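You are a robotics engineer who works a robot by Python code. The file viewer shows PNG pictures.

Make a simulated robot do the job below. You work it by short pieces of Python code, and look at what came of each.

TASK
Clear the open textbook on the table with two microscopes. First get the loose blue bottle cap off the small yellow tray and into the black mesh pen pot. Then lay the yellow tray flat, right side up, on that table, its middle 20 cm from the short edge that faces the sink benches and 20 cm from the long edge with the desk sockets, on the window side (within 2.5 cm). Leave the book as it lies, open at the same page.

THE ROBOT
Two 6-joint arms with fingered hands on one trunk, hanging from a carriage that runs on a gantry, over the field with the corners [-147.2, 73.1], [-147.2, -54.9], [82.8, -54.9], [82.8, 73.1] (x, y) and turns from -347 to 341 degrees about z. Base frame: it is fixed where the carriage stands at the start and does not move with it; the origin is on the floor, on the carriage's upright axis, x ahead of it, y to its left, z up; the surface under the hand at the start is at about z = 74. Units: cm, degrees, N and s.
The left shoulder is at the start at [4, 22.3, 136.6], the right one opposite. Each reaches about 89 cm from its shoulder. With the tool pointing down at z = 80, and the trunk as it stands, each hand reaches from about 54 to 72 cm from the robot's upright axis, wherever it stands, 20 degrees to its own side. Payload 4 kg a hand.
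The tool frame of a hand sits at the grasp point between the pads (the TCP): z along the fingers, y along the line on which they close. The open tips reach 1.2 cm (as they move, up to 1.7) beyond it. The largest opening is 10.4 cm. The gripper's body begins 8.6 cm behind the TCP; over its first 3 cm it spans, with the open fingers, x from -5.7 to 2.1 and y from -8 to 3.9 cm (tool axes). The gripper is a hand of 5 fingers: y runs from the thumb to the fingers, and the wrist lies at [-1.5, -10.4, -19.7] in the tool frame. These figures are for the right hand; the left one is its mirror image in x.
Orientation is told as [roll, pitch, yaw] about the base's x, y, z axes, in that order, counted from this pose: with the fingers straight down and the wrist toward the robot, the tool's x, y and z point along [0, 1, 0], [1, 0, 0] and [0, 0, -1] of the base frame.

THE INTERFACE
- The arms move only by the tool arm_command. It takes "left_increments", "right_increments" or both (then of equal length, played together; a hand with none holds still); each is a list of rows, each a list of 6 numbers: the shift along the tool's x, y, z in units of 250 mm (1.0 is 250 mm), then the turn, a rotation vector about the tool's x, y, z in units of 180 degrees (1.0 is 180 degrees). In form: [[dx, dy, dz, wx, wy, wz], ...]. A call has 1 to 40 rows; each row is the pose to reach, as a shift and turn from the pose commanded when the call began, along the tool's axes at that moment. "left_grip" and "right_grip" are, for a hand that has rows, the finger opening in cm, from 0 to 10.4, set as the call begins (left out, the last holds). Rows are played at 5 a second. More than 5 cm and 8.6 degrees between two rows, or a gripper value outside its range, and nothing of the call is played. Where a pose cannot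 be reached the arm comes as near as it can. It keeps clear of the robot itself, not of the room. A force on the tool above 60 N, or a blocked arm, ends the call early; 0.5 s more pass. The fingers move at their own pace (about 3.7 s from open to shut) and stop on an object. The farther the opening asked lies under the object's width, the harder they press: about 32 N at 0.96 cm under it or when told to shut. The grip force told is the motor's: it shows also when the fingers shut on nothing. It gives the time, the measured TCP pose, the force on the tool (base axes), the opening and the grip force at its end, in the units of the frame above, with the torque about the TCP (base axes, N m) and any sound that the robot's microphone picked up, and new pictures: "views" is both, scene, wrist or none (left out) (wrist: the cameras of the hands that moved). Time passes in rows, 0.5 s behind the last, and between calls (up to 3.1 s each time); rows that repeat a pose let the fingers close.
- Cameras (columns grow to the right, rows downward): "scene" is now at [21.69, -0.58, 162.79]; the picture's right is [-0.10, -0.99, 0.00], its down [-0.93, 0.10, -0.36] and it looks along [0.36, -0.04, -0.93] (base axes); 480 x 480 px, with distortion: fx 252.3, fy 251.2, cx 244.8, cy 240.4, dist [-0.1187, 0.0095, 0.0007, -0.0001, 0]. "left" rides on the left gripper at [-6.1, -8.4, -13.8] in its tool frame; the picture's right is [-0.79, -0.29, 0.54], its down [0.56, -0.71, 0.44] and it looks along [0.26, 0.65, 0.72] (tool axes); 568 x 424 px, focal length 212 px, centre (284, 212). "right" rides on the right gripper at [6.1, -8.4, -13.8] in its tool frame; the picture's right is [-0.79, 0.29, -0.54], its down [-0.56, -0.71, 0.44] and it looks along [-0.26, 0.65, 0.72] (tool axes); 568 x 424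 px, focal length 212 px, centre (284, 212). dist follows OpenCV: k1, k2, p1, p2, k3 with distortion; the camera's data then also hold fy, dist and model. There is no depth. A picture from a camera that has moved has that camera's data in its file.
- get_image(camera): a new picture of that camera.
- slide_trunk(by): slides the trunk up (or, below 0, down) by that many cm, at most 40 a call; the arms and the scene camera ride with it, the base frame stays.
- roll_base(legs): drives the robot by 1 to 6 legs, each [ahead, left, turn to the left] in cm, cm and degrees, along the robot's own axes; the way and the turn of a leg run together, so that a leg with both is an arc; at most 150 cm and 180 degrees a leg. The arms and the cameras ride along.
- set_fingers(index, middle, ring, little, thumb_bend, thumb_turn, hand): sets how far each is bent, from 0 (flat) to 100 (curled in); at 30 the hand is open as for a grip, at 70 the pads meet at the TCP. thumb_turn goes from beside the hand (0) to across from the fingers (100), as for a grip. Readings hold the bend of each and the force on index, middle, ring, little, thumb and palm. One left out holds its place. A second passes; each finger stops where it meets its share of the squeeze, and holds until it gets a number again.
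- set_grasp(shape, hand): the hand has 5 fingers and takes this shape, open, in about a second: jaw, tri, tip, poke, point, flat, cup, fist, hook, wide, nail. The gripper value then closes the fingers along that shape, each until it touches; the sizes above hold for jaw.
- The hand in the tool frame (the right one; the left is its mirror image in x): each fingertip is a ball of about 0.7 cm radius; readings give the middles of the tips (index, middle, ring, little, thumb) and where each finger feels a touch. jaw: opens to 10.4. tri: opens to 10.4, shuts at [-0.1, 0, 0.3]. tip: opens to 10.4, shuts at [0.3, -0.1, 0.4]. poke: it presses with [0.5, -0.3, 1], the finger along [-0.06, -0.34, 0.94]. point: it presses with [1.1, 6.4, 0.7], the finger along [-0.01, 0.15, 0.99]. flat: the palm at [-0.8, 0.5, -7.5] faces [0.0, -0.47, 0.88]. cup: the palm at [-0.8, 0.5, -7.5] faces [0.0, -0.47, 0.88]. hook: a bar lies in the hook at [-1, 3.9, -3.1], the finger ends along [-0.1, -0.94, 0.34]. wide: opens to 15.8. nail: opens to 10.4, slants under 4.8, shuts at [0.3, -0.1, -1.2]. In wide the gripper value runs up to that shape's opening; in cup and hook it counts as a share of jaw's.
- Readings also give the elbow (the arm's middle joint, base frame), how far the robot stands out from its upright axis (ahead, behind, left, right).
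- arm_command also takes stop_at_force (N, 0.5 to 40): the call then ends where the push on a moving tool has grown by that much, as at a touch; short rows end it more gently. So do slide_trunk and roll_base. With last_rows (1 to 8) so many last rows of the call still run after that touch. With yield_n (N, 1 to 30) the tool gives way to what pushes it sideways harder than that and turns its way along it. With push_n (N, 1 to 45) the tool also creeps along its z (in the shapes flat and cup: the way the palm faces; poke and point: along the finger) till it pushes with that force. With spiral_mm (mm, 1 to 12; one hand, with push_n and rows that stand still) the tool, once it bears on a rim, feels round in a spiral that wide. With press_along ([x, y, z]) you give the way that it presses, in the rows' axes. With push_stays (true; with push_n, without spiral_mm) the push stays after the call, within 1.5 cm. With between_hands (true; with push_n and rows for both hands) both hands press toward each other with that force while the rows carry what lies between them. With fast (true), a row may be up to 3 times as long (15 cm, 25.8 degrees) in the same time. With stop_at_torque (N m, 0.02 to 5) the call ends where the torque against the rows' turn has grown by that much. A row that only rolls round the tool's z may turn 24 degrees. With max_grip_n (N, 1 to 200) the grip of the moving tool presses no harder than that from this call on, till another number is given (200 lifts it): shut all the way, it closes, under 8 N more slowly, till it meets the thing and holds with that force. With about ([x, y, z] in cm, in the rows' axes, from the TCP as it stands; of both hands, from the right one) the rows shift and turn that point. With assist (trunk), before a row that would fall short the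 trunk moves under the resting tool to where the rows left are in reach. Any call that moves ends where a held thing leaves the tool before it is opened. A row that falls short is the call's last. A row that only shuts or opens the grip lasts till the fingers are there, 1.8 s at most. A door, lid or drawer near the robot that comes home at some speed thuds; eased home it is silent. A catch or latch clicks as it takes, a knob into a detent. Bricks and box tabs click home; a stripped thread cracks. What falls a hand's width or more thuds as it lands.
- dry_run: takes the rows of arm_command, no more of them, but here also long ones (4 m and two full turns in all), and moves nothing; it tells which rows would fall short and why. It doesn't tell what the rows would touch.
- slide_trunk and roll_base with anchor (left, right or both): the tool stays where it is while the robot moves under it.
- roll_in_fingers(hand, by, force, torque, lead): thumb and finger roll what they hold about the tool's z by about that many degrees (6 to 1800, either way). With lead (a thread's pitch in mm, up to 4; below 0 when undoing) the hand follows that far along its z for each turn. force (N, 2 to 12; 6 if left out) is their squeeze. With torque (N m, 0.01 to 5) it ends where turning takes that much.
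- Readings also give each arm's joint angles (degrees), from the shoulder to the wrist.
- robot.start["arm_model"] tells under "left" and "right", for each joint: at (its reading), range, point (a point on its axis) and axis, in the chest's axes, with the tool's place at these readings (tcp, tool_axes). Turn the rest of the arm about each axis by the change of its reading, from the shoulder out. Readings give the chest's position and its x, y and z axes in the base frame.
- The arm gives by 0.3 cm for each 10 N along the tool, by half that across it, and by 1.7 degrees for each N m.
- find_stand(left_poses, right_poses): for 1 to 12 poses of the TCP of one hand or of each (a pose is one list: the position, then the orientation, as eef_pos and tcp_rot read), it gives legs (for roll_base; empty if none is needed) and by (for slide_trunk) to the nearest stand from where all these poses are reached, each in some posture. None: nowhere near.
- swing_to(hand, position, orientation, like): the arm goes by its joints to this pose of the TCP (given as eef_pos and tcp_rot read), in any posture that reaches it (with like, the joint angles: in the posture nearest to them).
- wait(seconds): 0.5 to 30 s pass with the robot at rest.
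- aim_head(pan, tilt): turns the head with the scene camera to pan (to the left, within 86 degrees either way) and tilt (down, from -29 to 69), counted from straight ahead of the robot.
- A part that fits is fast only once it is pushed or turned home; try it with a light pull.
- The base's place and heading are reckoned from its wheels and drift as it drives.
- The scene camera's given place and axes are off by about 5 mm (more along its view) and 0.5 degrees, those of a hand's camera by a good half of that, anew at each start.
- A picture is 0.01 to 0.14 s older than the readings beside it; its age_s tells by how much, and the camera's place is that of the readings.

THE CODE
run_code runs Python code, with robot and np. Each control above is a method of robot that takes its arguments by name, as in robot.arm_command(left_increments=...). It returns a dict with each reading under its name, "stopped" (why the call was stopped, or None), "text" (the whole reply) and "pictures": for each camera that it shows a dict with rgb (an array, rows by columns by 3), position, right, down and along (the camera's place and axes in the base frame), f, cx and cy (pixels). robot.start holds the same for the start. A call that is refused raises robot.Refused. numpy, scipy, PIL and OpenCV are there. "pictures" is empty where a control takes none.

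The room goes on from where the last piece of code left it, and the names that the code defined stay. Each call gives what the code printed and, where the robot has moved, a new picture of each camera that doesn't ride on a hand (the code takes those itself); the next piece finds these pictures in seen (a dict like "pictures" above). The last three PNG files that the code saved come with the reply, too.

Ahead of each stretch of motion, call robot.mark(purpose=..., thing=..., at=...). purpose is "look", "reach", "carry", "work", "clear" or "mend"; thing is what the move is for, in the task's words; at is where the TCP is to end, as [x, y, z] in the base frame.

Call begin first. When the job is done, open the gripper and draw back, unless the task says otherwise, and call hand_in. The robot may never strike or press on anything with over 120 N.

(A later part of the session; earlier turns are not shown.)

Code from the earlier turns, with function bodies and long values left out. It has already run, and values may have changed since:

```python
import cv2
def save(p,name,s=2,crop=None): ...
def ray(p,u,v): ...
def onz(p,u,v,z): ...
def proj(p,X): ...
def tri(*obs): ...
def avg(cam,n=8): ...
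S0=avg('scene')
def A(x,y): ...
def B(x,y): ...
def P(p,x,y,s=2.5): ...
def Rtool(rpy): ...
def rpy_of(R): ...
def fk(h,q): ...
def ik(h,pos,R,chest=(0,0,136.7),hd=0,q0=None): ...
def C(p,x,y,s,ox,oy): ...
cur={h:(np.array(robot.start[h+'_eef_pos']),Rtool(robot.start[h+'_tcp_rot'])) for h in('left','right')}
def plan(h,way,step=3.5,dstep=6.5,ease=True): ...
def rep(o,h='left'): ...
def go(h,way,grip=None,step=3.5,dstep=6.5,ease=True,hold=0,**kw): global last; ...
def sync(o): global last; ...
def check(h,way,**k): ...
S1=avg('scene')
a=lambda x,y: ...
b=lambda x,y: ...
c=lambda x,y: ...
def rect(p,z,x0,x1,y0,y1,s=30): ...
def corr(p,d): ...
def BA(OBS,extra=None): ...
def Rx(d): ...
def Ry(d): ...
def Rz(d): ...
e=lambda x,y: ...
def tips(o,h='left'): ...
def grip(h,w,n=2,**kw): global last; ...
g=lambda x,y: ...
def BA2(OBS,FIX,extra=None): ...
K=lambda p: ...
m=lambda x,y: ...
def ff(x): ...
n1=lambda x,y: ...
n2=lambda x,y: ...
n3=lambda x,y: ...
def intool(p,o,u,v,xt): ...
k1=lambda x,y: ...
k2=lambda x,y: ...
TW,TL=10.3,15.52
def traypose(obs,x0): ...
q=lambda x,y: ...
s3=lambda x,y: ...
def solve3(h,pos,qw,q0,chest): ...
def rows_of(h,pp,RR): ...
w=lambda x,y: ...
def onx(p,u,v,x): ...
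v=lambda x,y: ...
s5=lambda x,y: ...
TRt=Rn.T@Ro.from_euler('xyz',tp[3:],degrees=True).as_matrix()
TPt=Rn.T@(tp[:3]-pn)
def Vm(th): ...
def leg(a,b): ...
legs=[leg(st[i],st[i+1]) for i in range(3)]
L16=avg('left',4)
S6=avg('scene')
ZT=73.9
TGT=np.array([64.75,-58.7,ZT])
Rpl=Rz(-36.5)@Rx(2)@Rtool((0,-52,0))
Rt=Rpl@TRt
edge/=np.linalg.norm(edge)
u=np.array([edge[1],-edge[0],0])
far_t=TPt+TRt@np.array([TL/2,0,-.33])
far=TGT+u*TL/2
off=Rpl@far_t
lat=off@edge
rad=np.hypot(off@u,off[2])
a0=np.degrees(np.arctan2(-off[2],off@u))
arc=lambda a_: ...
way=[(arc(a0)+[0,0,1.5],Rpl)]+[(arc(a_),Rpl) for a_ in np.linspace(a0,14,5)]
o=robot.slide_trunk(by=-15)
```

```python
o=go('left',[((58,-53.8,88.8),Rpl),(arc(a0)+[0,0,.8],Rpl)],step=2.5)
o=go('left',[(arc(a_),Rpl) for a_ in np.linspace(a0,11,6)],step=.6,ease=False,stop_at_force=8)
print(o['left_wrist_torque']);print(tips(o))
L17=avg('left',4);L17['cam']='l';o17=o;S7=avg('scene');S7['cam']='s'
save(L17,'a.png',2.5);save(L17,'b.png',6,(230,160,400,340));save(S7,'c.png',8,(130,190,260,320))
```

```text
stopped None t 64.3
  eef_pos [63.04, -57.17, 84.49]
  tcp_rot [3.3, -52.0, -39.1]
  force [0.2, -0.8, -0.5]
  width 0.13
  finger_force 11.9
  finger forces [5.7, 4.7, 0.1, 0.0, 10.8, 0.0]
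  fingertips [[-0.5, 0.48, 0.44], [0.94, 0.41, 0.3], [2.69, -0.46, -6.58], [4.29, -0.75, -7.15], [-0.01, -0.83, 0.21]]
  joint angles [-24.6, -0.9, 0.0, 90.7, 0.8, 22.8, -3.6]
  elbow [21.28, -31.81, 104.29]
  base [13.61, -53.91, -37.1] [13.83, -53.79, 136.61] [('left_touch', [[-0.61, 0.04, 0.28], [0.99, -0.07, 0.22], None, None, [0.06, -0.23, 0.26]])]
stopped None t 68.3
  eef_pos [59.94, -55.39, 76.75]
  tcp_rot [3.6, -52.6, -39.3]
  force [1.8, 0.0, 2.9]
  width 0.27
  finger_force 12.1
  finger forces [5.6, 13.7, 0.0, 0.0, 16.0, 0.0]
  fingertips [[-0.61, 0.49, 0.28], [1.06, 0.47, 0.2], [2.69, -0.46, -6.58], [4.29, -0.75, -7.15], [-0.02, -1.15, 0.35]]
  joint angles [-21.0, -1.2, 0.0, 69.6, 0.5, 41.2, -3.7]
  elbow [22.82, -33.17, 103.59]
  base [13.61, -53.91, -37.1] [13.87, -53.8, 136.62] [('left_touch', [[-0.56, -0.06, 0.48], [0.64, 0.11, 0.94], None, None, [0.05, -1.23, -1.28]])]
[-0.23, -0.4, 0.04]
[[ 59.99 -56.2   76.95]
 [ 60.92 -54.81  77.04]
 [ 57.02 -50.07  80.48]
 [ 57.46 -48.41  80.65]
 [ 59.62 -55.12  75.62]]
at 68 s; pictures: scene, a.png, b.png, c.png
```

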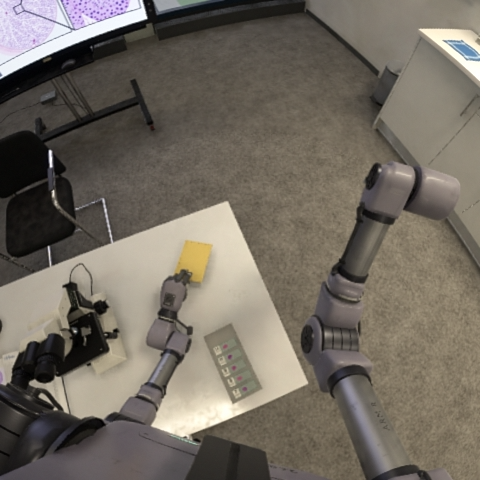

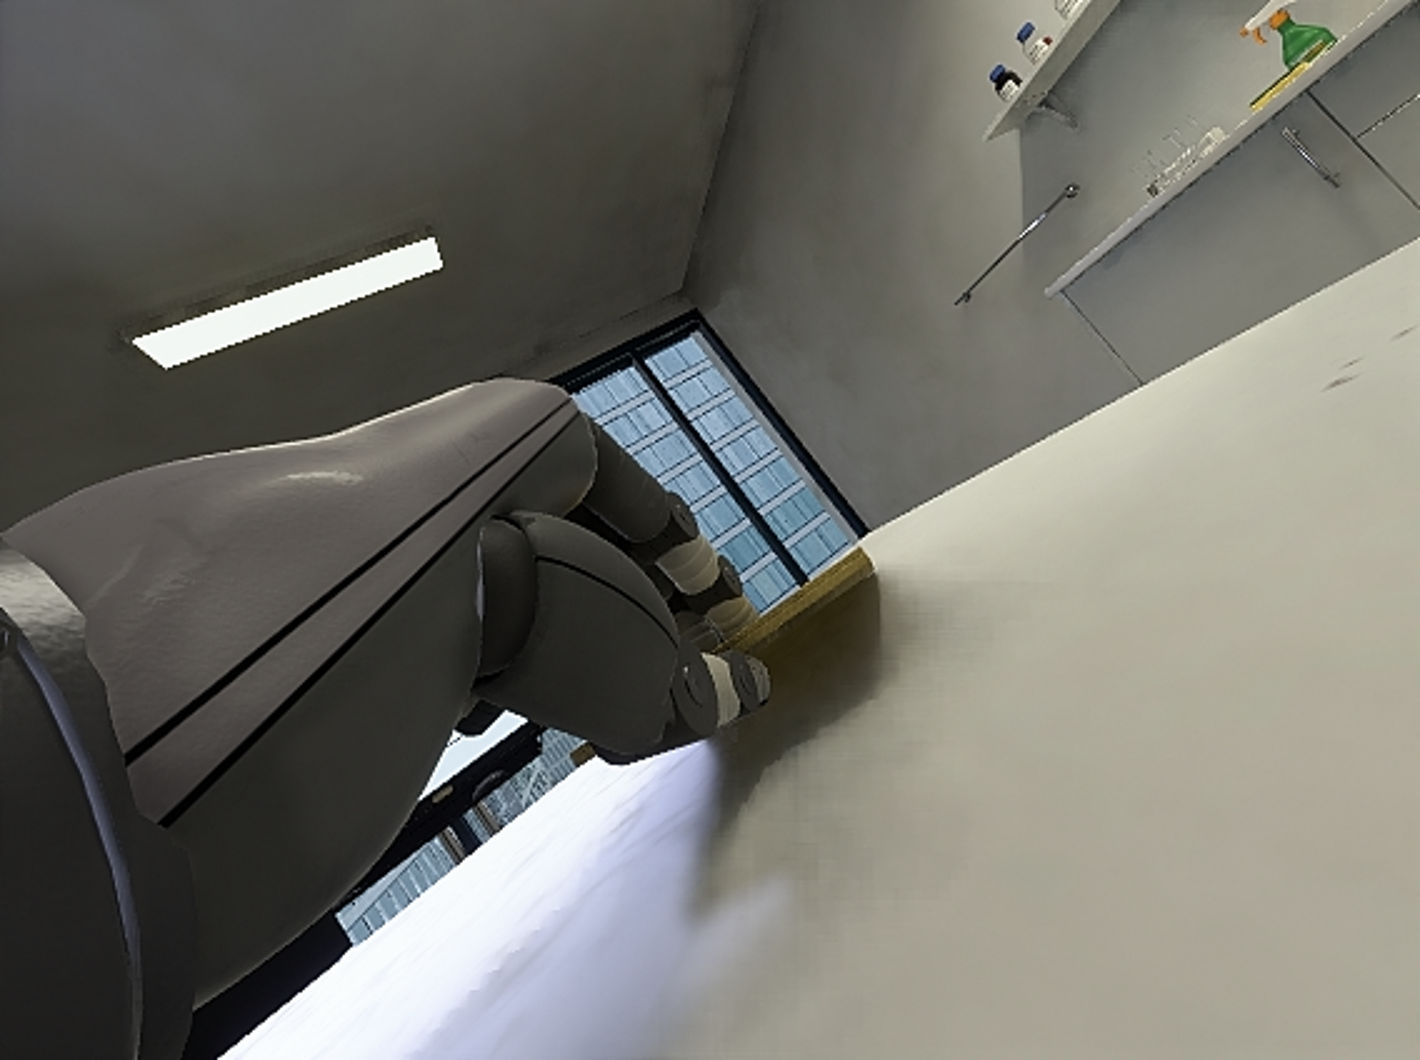

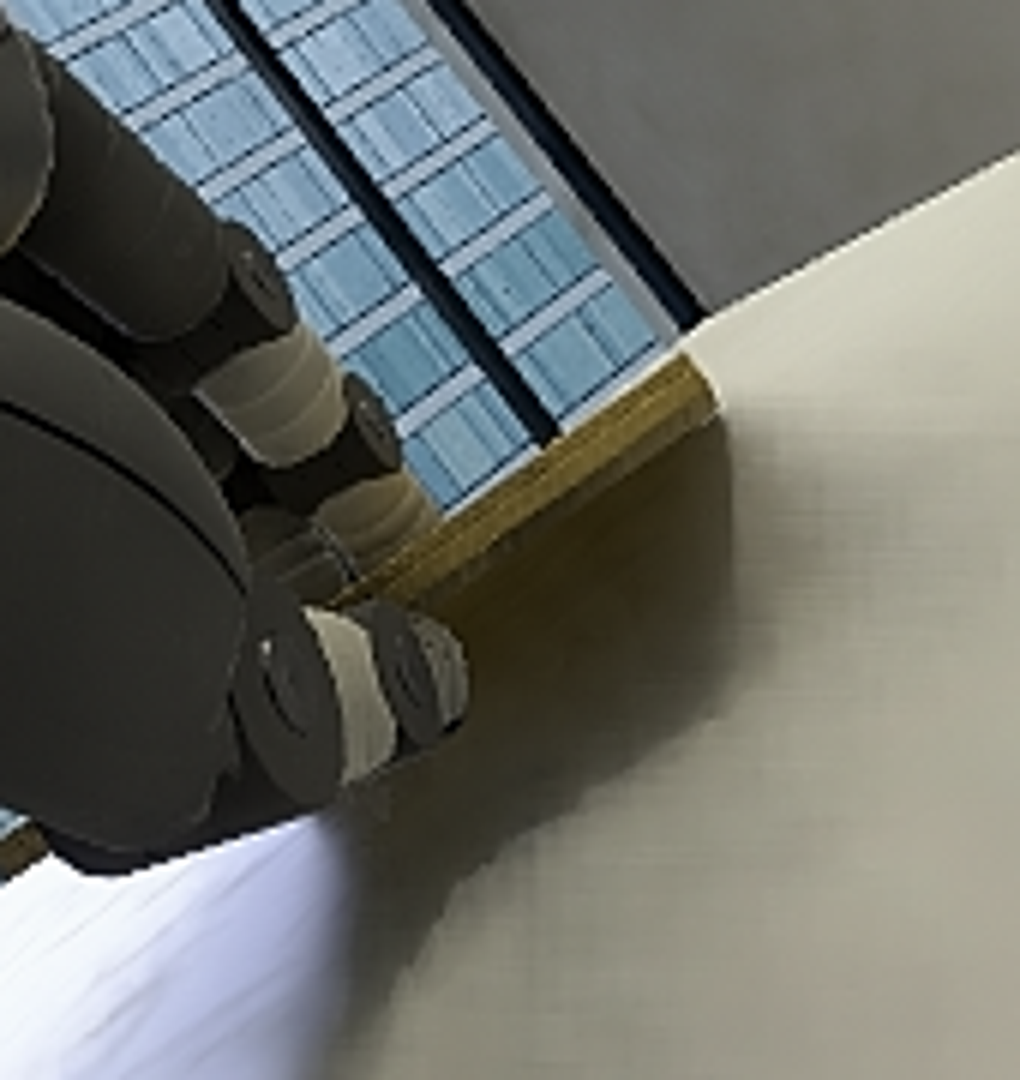

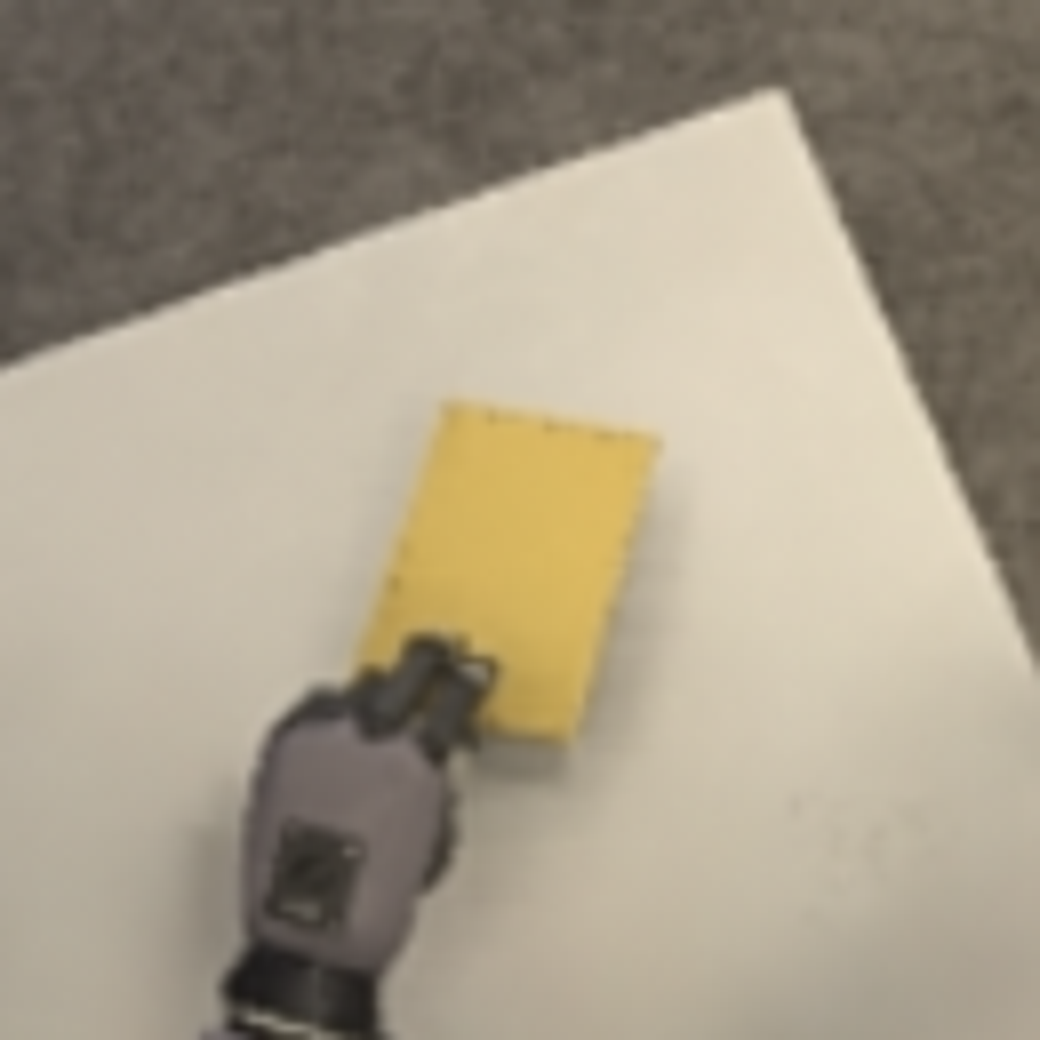

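```python
s7=lambda x,y:C(S7,x,y,8,130,190);w7=lambda x,y:C(L17,x,y,6,230,160)
tp,tc2=traypose([('FL',s7(442,399)),('FR',s7(664,436)),('NR',s7(573,741)),('NRb',w7(719,405))],[64.7,-58.7,75.5,0,10,-31])
cn=onz(K(S7),*s7(783,85)[1:],ZT);print('corner',cn,'middle from edges',cn[0]-tp[0],tp[1]-cn[1])
th0=cur['left'][0]+Rpl@np.array([0,-.95,.28]);print(th0)
PPr=[];RRr=[];N=13
for i in range(1,N+1):
    t=i*.2;wd=min(6,2.8*t);f=i/N
    R_=Rz(-36.5)@Rx(2*(1-f))@Rtool((0,-52+14*min(1,i/9),0))
    th=th0-u*3.2*f**1.5;th[2]=th0[2]+(75.05-th0[2])*min(1,i/4)
    PPr.append(th-R_@np.array([0,-.85-wd/2,.28]));RRr.append(R_)
print(np.array(PPr));print(robot.dry_run(left_increments=rows_of('left',PPr,RRr))['text'])
```

```text
pose [ 64.93 -58.24  75.74   2.77   8.67 -31.49] res [ 0.81 -0.16 -1.02  0.04  1.    0.38 -0.1   0.04]
{'NR': array([ 55.66, -58.6 ,  76.67]), 'NL': array([ 61.1 , -49.86,  77.16]), 'FL': array([ 74.19, -57.88,  74.82]), 'FR': array([ 68.75, -66.61,  74.33]), 'NRb': array([ 55.63, -58.56,  76.34]), 'NLb': array([ 61.07, -49.82,  76.83]), 'FLb': array([ 74.15, -57.84,  74.49]), 'FRb': array([ 68.71, -66.57,  74.  ])}
corner [ 84.68 -78.73  73.9 ] middle from edges 19.753750183750142 20.494968588571773
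[ 59.51 -55.11  75.65]
[[ 59.83 -55.4   76.55]
 [ 59.9  -55.47  76.6 ]
 [ 59.94 -55.52  76.63]
 [ 59.96 -55.56  76.66]
 [ 59.97 -55.59  76.82]
 [ 59.97 -55.62  76.97]
 [ 59.96 -55.64  77.11]
 [ 59.94 -55.65  77.23]
 [ 59.91 -55.66  77.35]
 [ 59.82 -55.62  77.52]
 [ 59.67 -55.54  77.64]
 [ 59.38 -55.35  77.64]
 [ 59.07 -55.16  77.64]]
every row is in reach
left fingertips at the last pose, as now bent (base frame): [[59.1, -55.9, 77.6], [60.1, -54.6, 77.8], [57.1, -50.3, 82.5], [57.6, -48.7, 82.8], [58.4, -54.7, 76.7]]
at 68 s; pictures: scene
```

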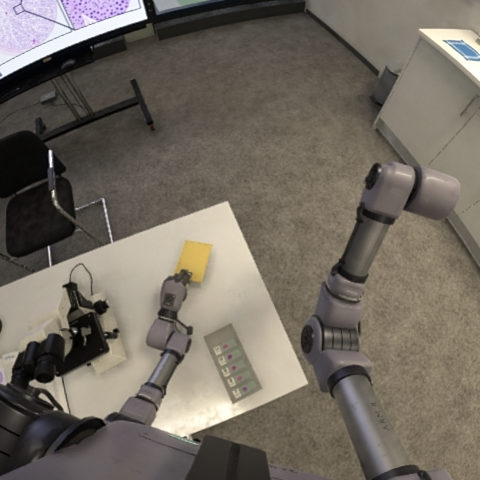

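```python
robot.mark(purpose="clear",thing="yellow tray",at=[52,-50.5,92])
PPr=[p_+[0,0,.08] for p_ in PPr]
o=robot.arm_command(left_increments=rows_of('left',PPr,RRr),left_grip=6.0,stop_at_force=7);rep(o);last=o
if o['stopped'] is None: cur['left']=(PPr[-1],RRr[-1])
else: sync(o)
print([x for x in o['text'].split('\n') if 'heard' in x]);print(tips(o))
L18=avg('left',4);L18['cam']='l';S8=avg('scene');S8['cam']='s'
save(L18,'b.png',5,(200,160,400,380));save(S8,'c.png',8,(130,190,260,320))
```

```text
stopped None t 71.4
  eef_pos [59.15, -55.02, 77.74]
  tcp_rot [0.1, -38.1, -36.6]
  force [0.2, 0.1, 1.6]
  width 6.42
  finger_force 0.0
  finger forces [0.0, 0.0, 0.1, 0.1, 2.4, 0.0]
  fingertips [[-0.93, 3.62, 0.36], [0.97, 3.7, 0.46], [2.59, -0.7, -5.48], [4.17, -0.9, -6.23], [-0.01, -4.13, 0.29]]
  joint angles [-27.3, -1.7, 0.0, 88.5, 0.6, 13.9, -2.1]
  elbow [19.65, -31.32, 104.67]
  base [13.61, -53.91, -37.1] [13.85, -53.8, 136.61] [('left_touch', [None, None, None, None, [-0.34, -4.57, 1.06]])]
[]
[[ 61.06 -57.6   79.69]
 [ 62.29 -56.15  79.66]
 [ 57.53 -50.6   81.62]
 [ 57.97 -48.96  82.09]
 [ 56.68 -53.2   74.96]]
at 71 s; pictures: scene, b.png, c.png
```

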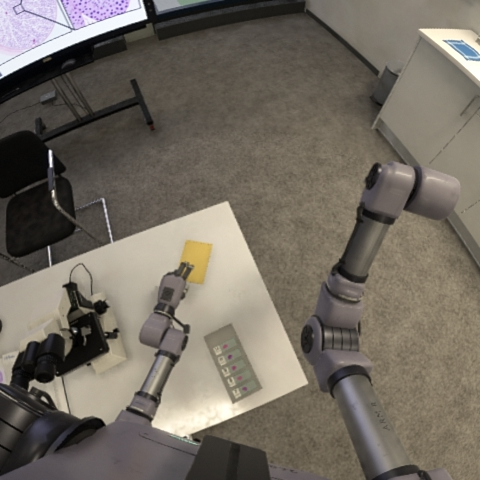

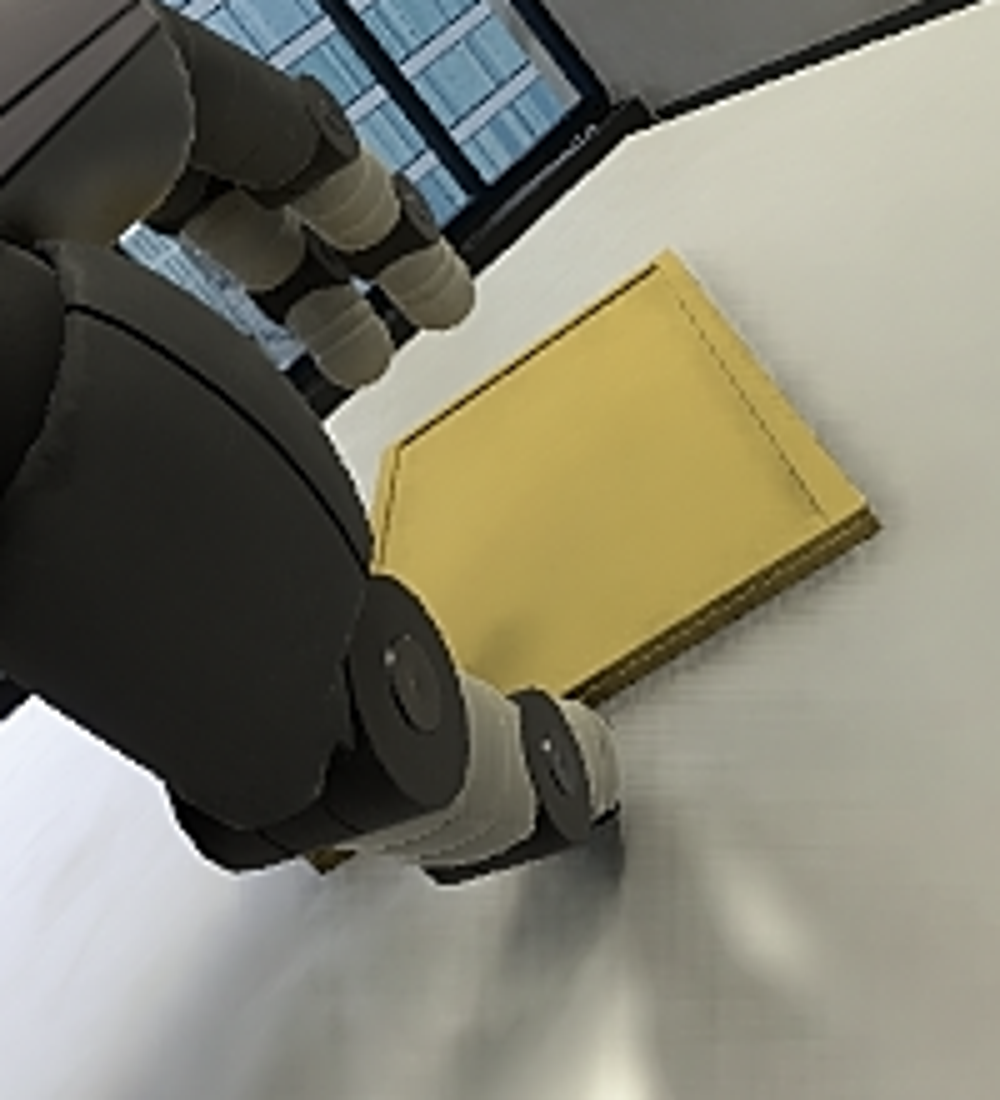

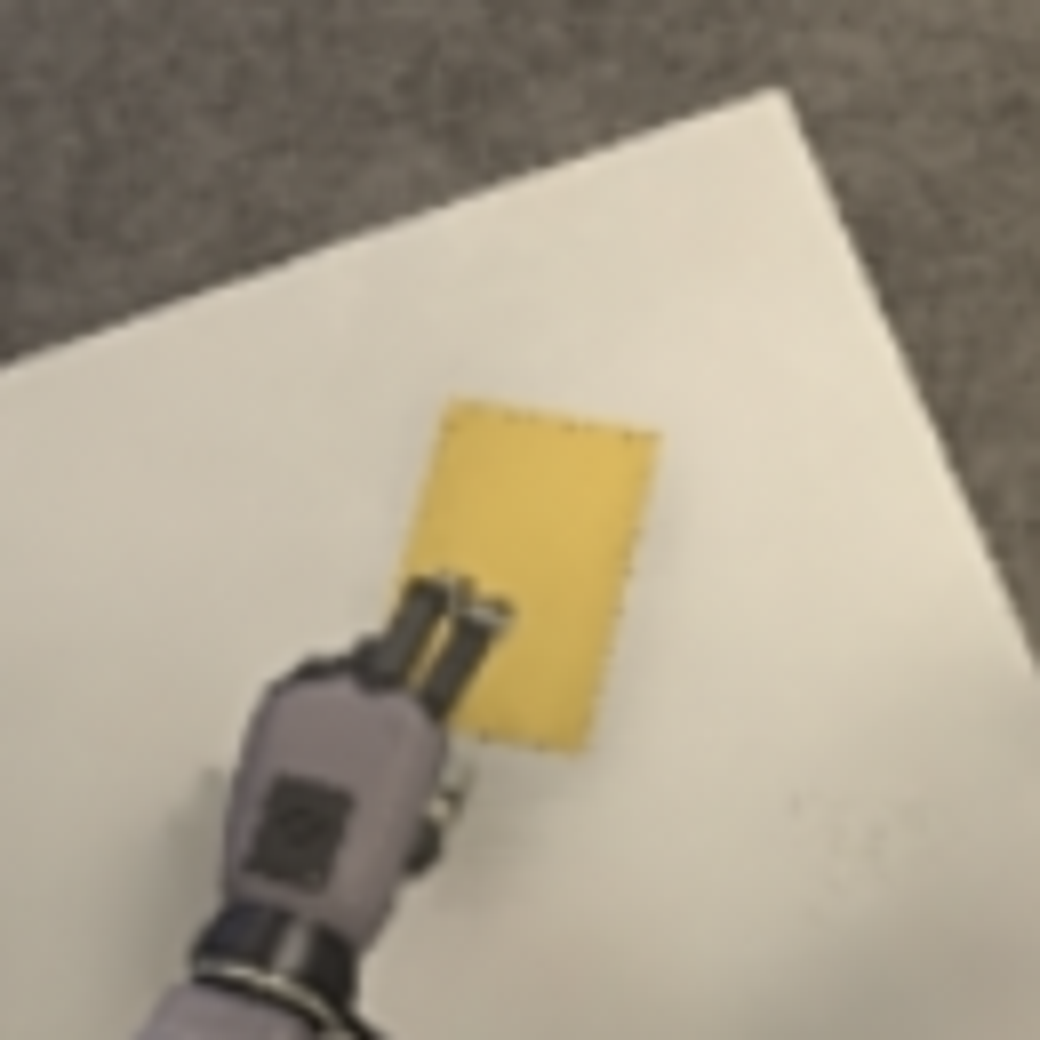

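```python
way=[((58.2,-54.5,81.5),Rz(-36.5)@Rtool((0,-43,0))),((54,-51.7,92),Rz(-36.5)@Rtool((0,-54,0)))]
print(robot.dry_run(left_increments=plan('left',way,step=2.5)[0])['text'])
robot.mark(purpose="clear",thing="yellow tray",at=[54,-51.7,92])
o=go('left',way,step=2.5,grip=9.0)
S9=avg('scene',12);S9['cam']='s';L19=avg('left',8);L19['cam']='l'
for p_ in (S9,L19):
    im=rect(K(p_),ZT+.25,45,90,-85,-40,20).astype(np.uint8)
    hsv=cv2.cvtColor(im,cv2.COLOR_RGB2HSV);mk=((hsv[...,1]>85)&(hsv[...,0]>17)&(hsv[...,0]<32)&(hsv[...,2]>110)).astype(np.uint8)
    ct=max(cv2.findContours(mk,cv2.RETR_EXTERNAL,cv2.CHAIN_APPROX_NONE)[0],key=cv2.contourArea)
    (cx,cy),(w1,w2),an=cv2.minAreaRect(ct);print(p_['cam'],'middle',90-cy/20,-40-cx/20,'size',w1/20,w2/20)
    gy=cv2.GaussianBlur(im.mean(2),(0,0),2)
    ex=90-(60+np.argmax(np.diff(gy[60:160,350:650].mean(1))))/20;ey=-40-(720+np.argmin(np.diff(gy[250:550,720:830].mean(0))))/20
    print('  edges',ex,ey,'distances',ex-(90-cy/20),(-40-cx/20)-ey)
    if p_ is S9: save(im,'c.png',1)
save(S9,'a.png',2.5);save(L19,'b.png',2)
```

```text
every row is in reach
left fingertips at the last pose, as now bent (base frame): [[55.4, -53.9, 94.7], [56.6, -52.3, 94.7], [51.6, -46.7, 94.6], [52.0, -45.0, 94.9], [52.2, -50.4, 88.5]]
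stopped None t 73.6
  eef_pos [53.97, -51.65, 91.99]
  tcp_rot [-0.1, -54.0, -36.3]
  force [-0.2, 0.1, 0.9]
  width 9.1
  finger_force 0.0
  finger forces [0.1, 0.1, 0.1, 0.1, 0.0, 0.1]
  fingertips [[-0.95, 5.19, 0.37], [0.98, 5.19, 0.45], [2.59, -0.7, -5.48], [4.17, -0.9, -6.23], [-0.08, -5.31, 0.25]]
  joint angles [-45.5, -3.3, 0.0, 111.5, -4.1, 24.9, 1.5]
  elbow [11.63, -26.26, 110.22]
  base [13.61, -53.91, -37.1] [13.83, -53.79, 136.61] []
s middle 65.13586730957032 -58.0876953125 size 10.944101715087891 15.856434631347657
  edges 84.5 -78.6 distances 19.364132690429685 20.51230468749999
l middle 65.52874755859375 -58.672323608398436 size 10.64730224609375 15.938748168945313
  edges 84.45 -78.7 distances 18.921252441406253 20.027676391601567
at 74 s; pictures: scene, c.png, a.png, b.png
```

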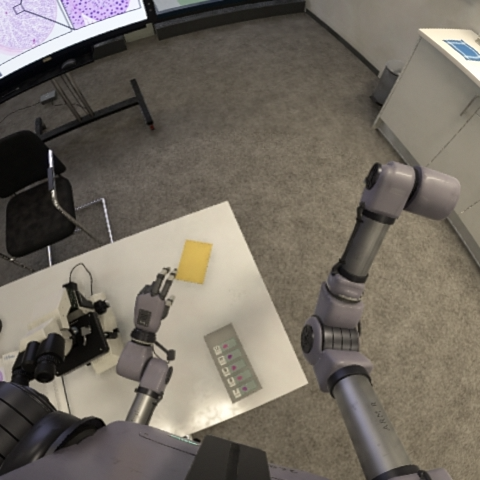

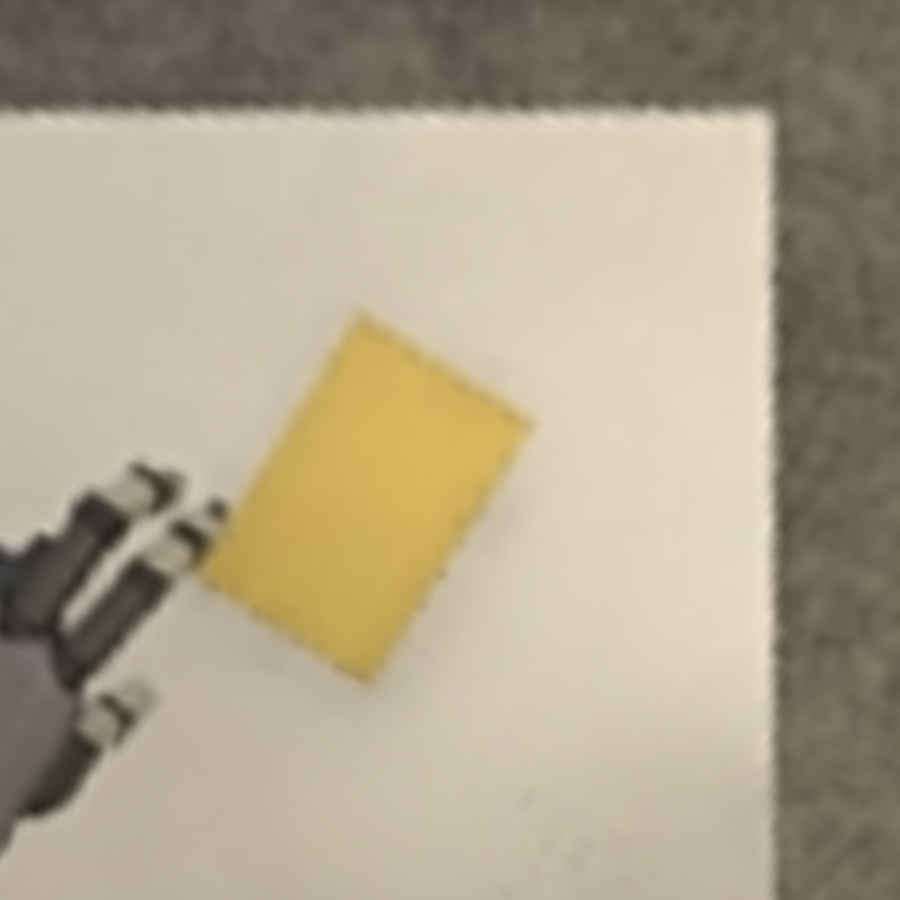

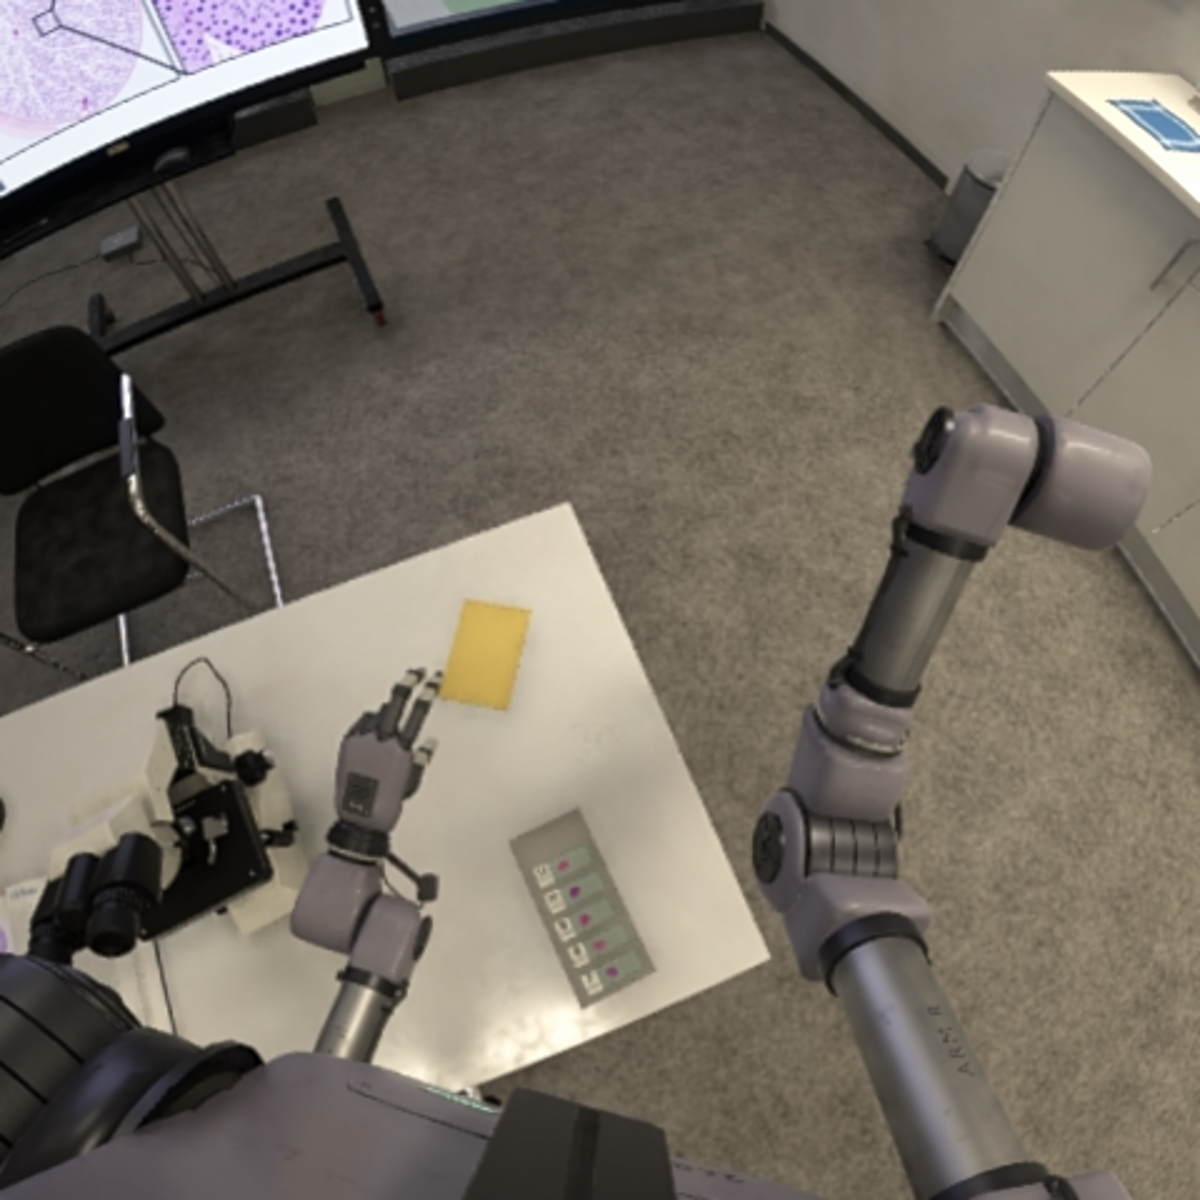

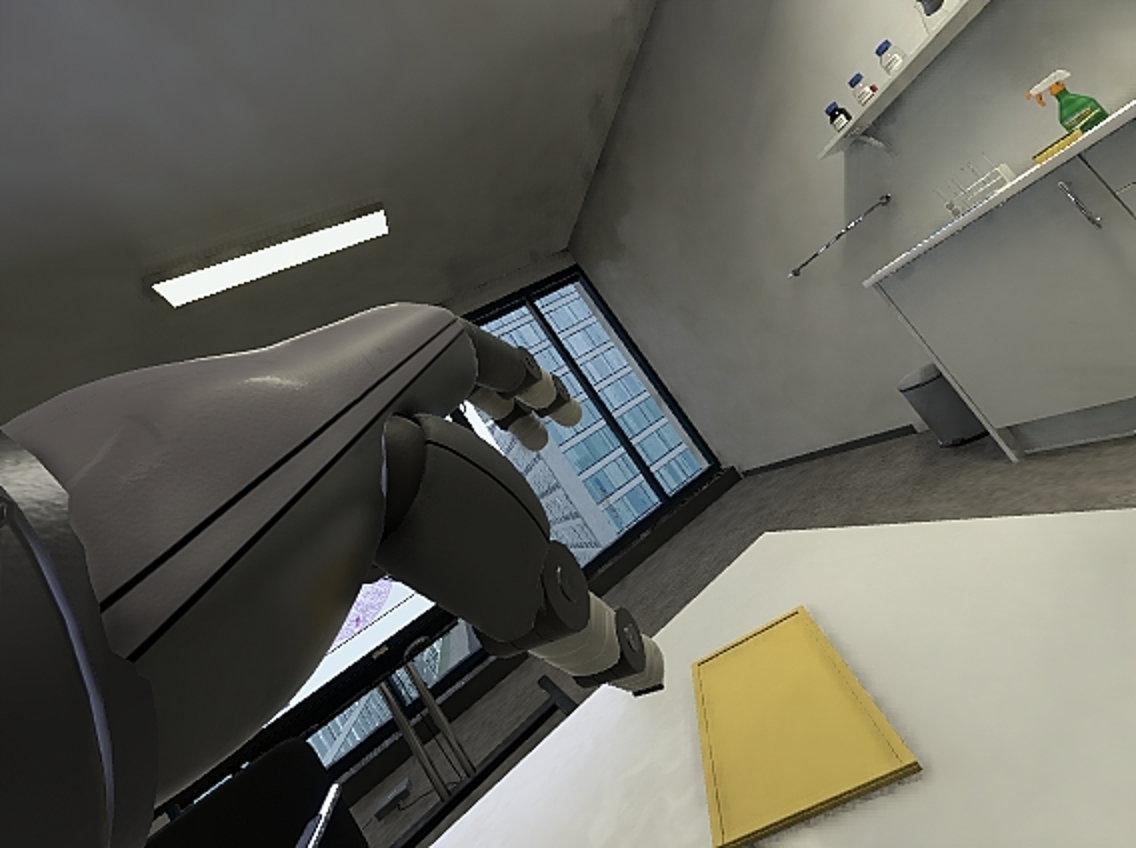

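Request:
hand_in()

```text
Handed in.
```

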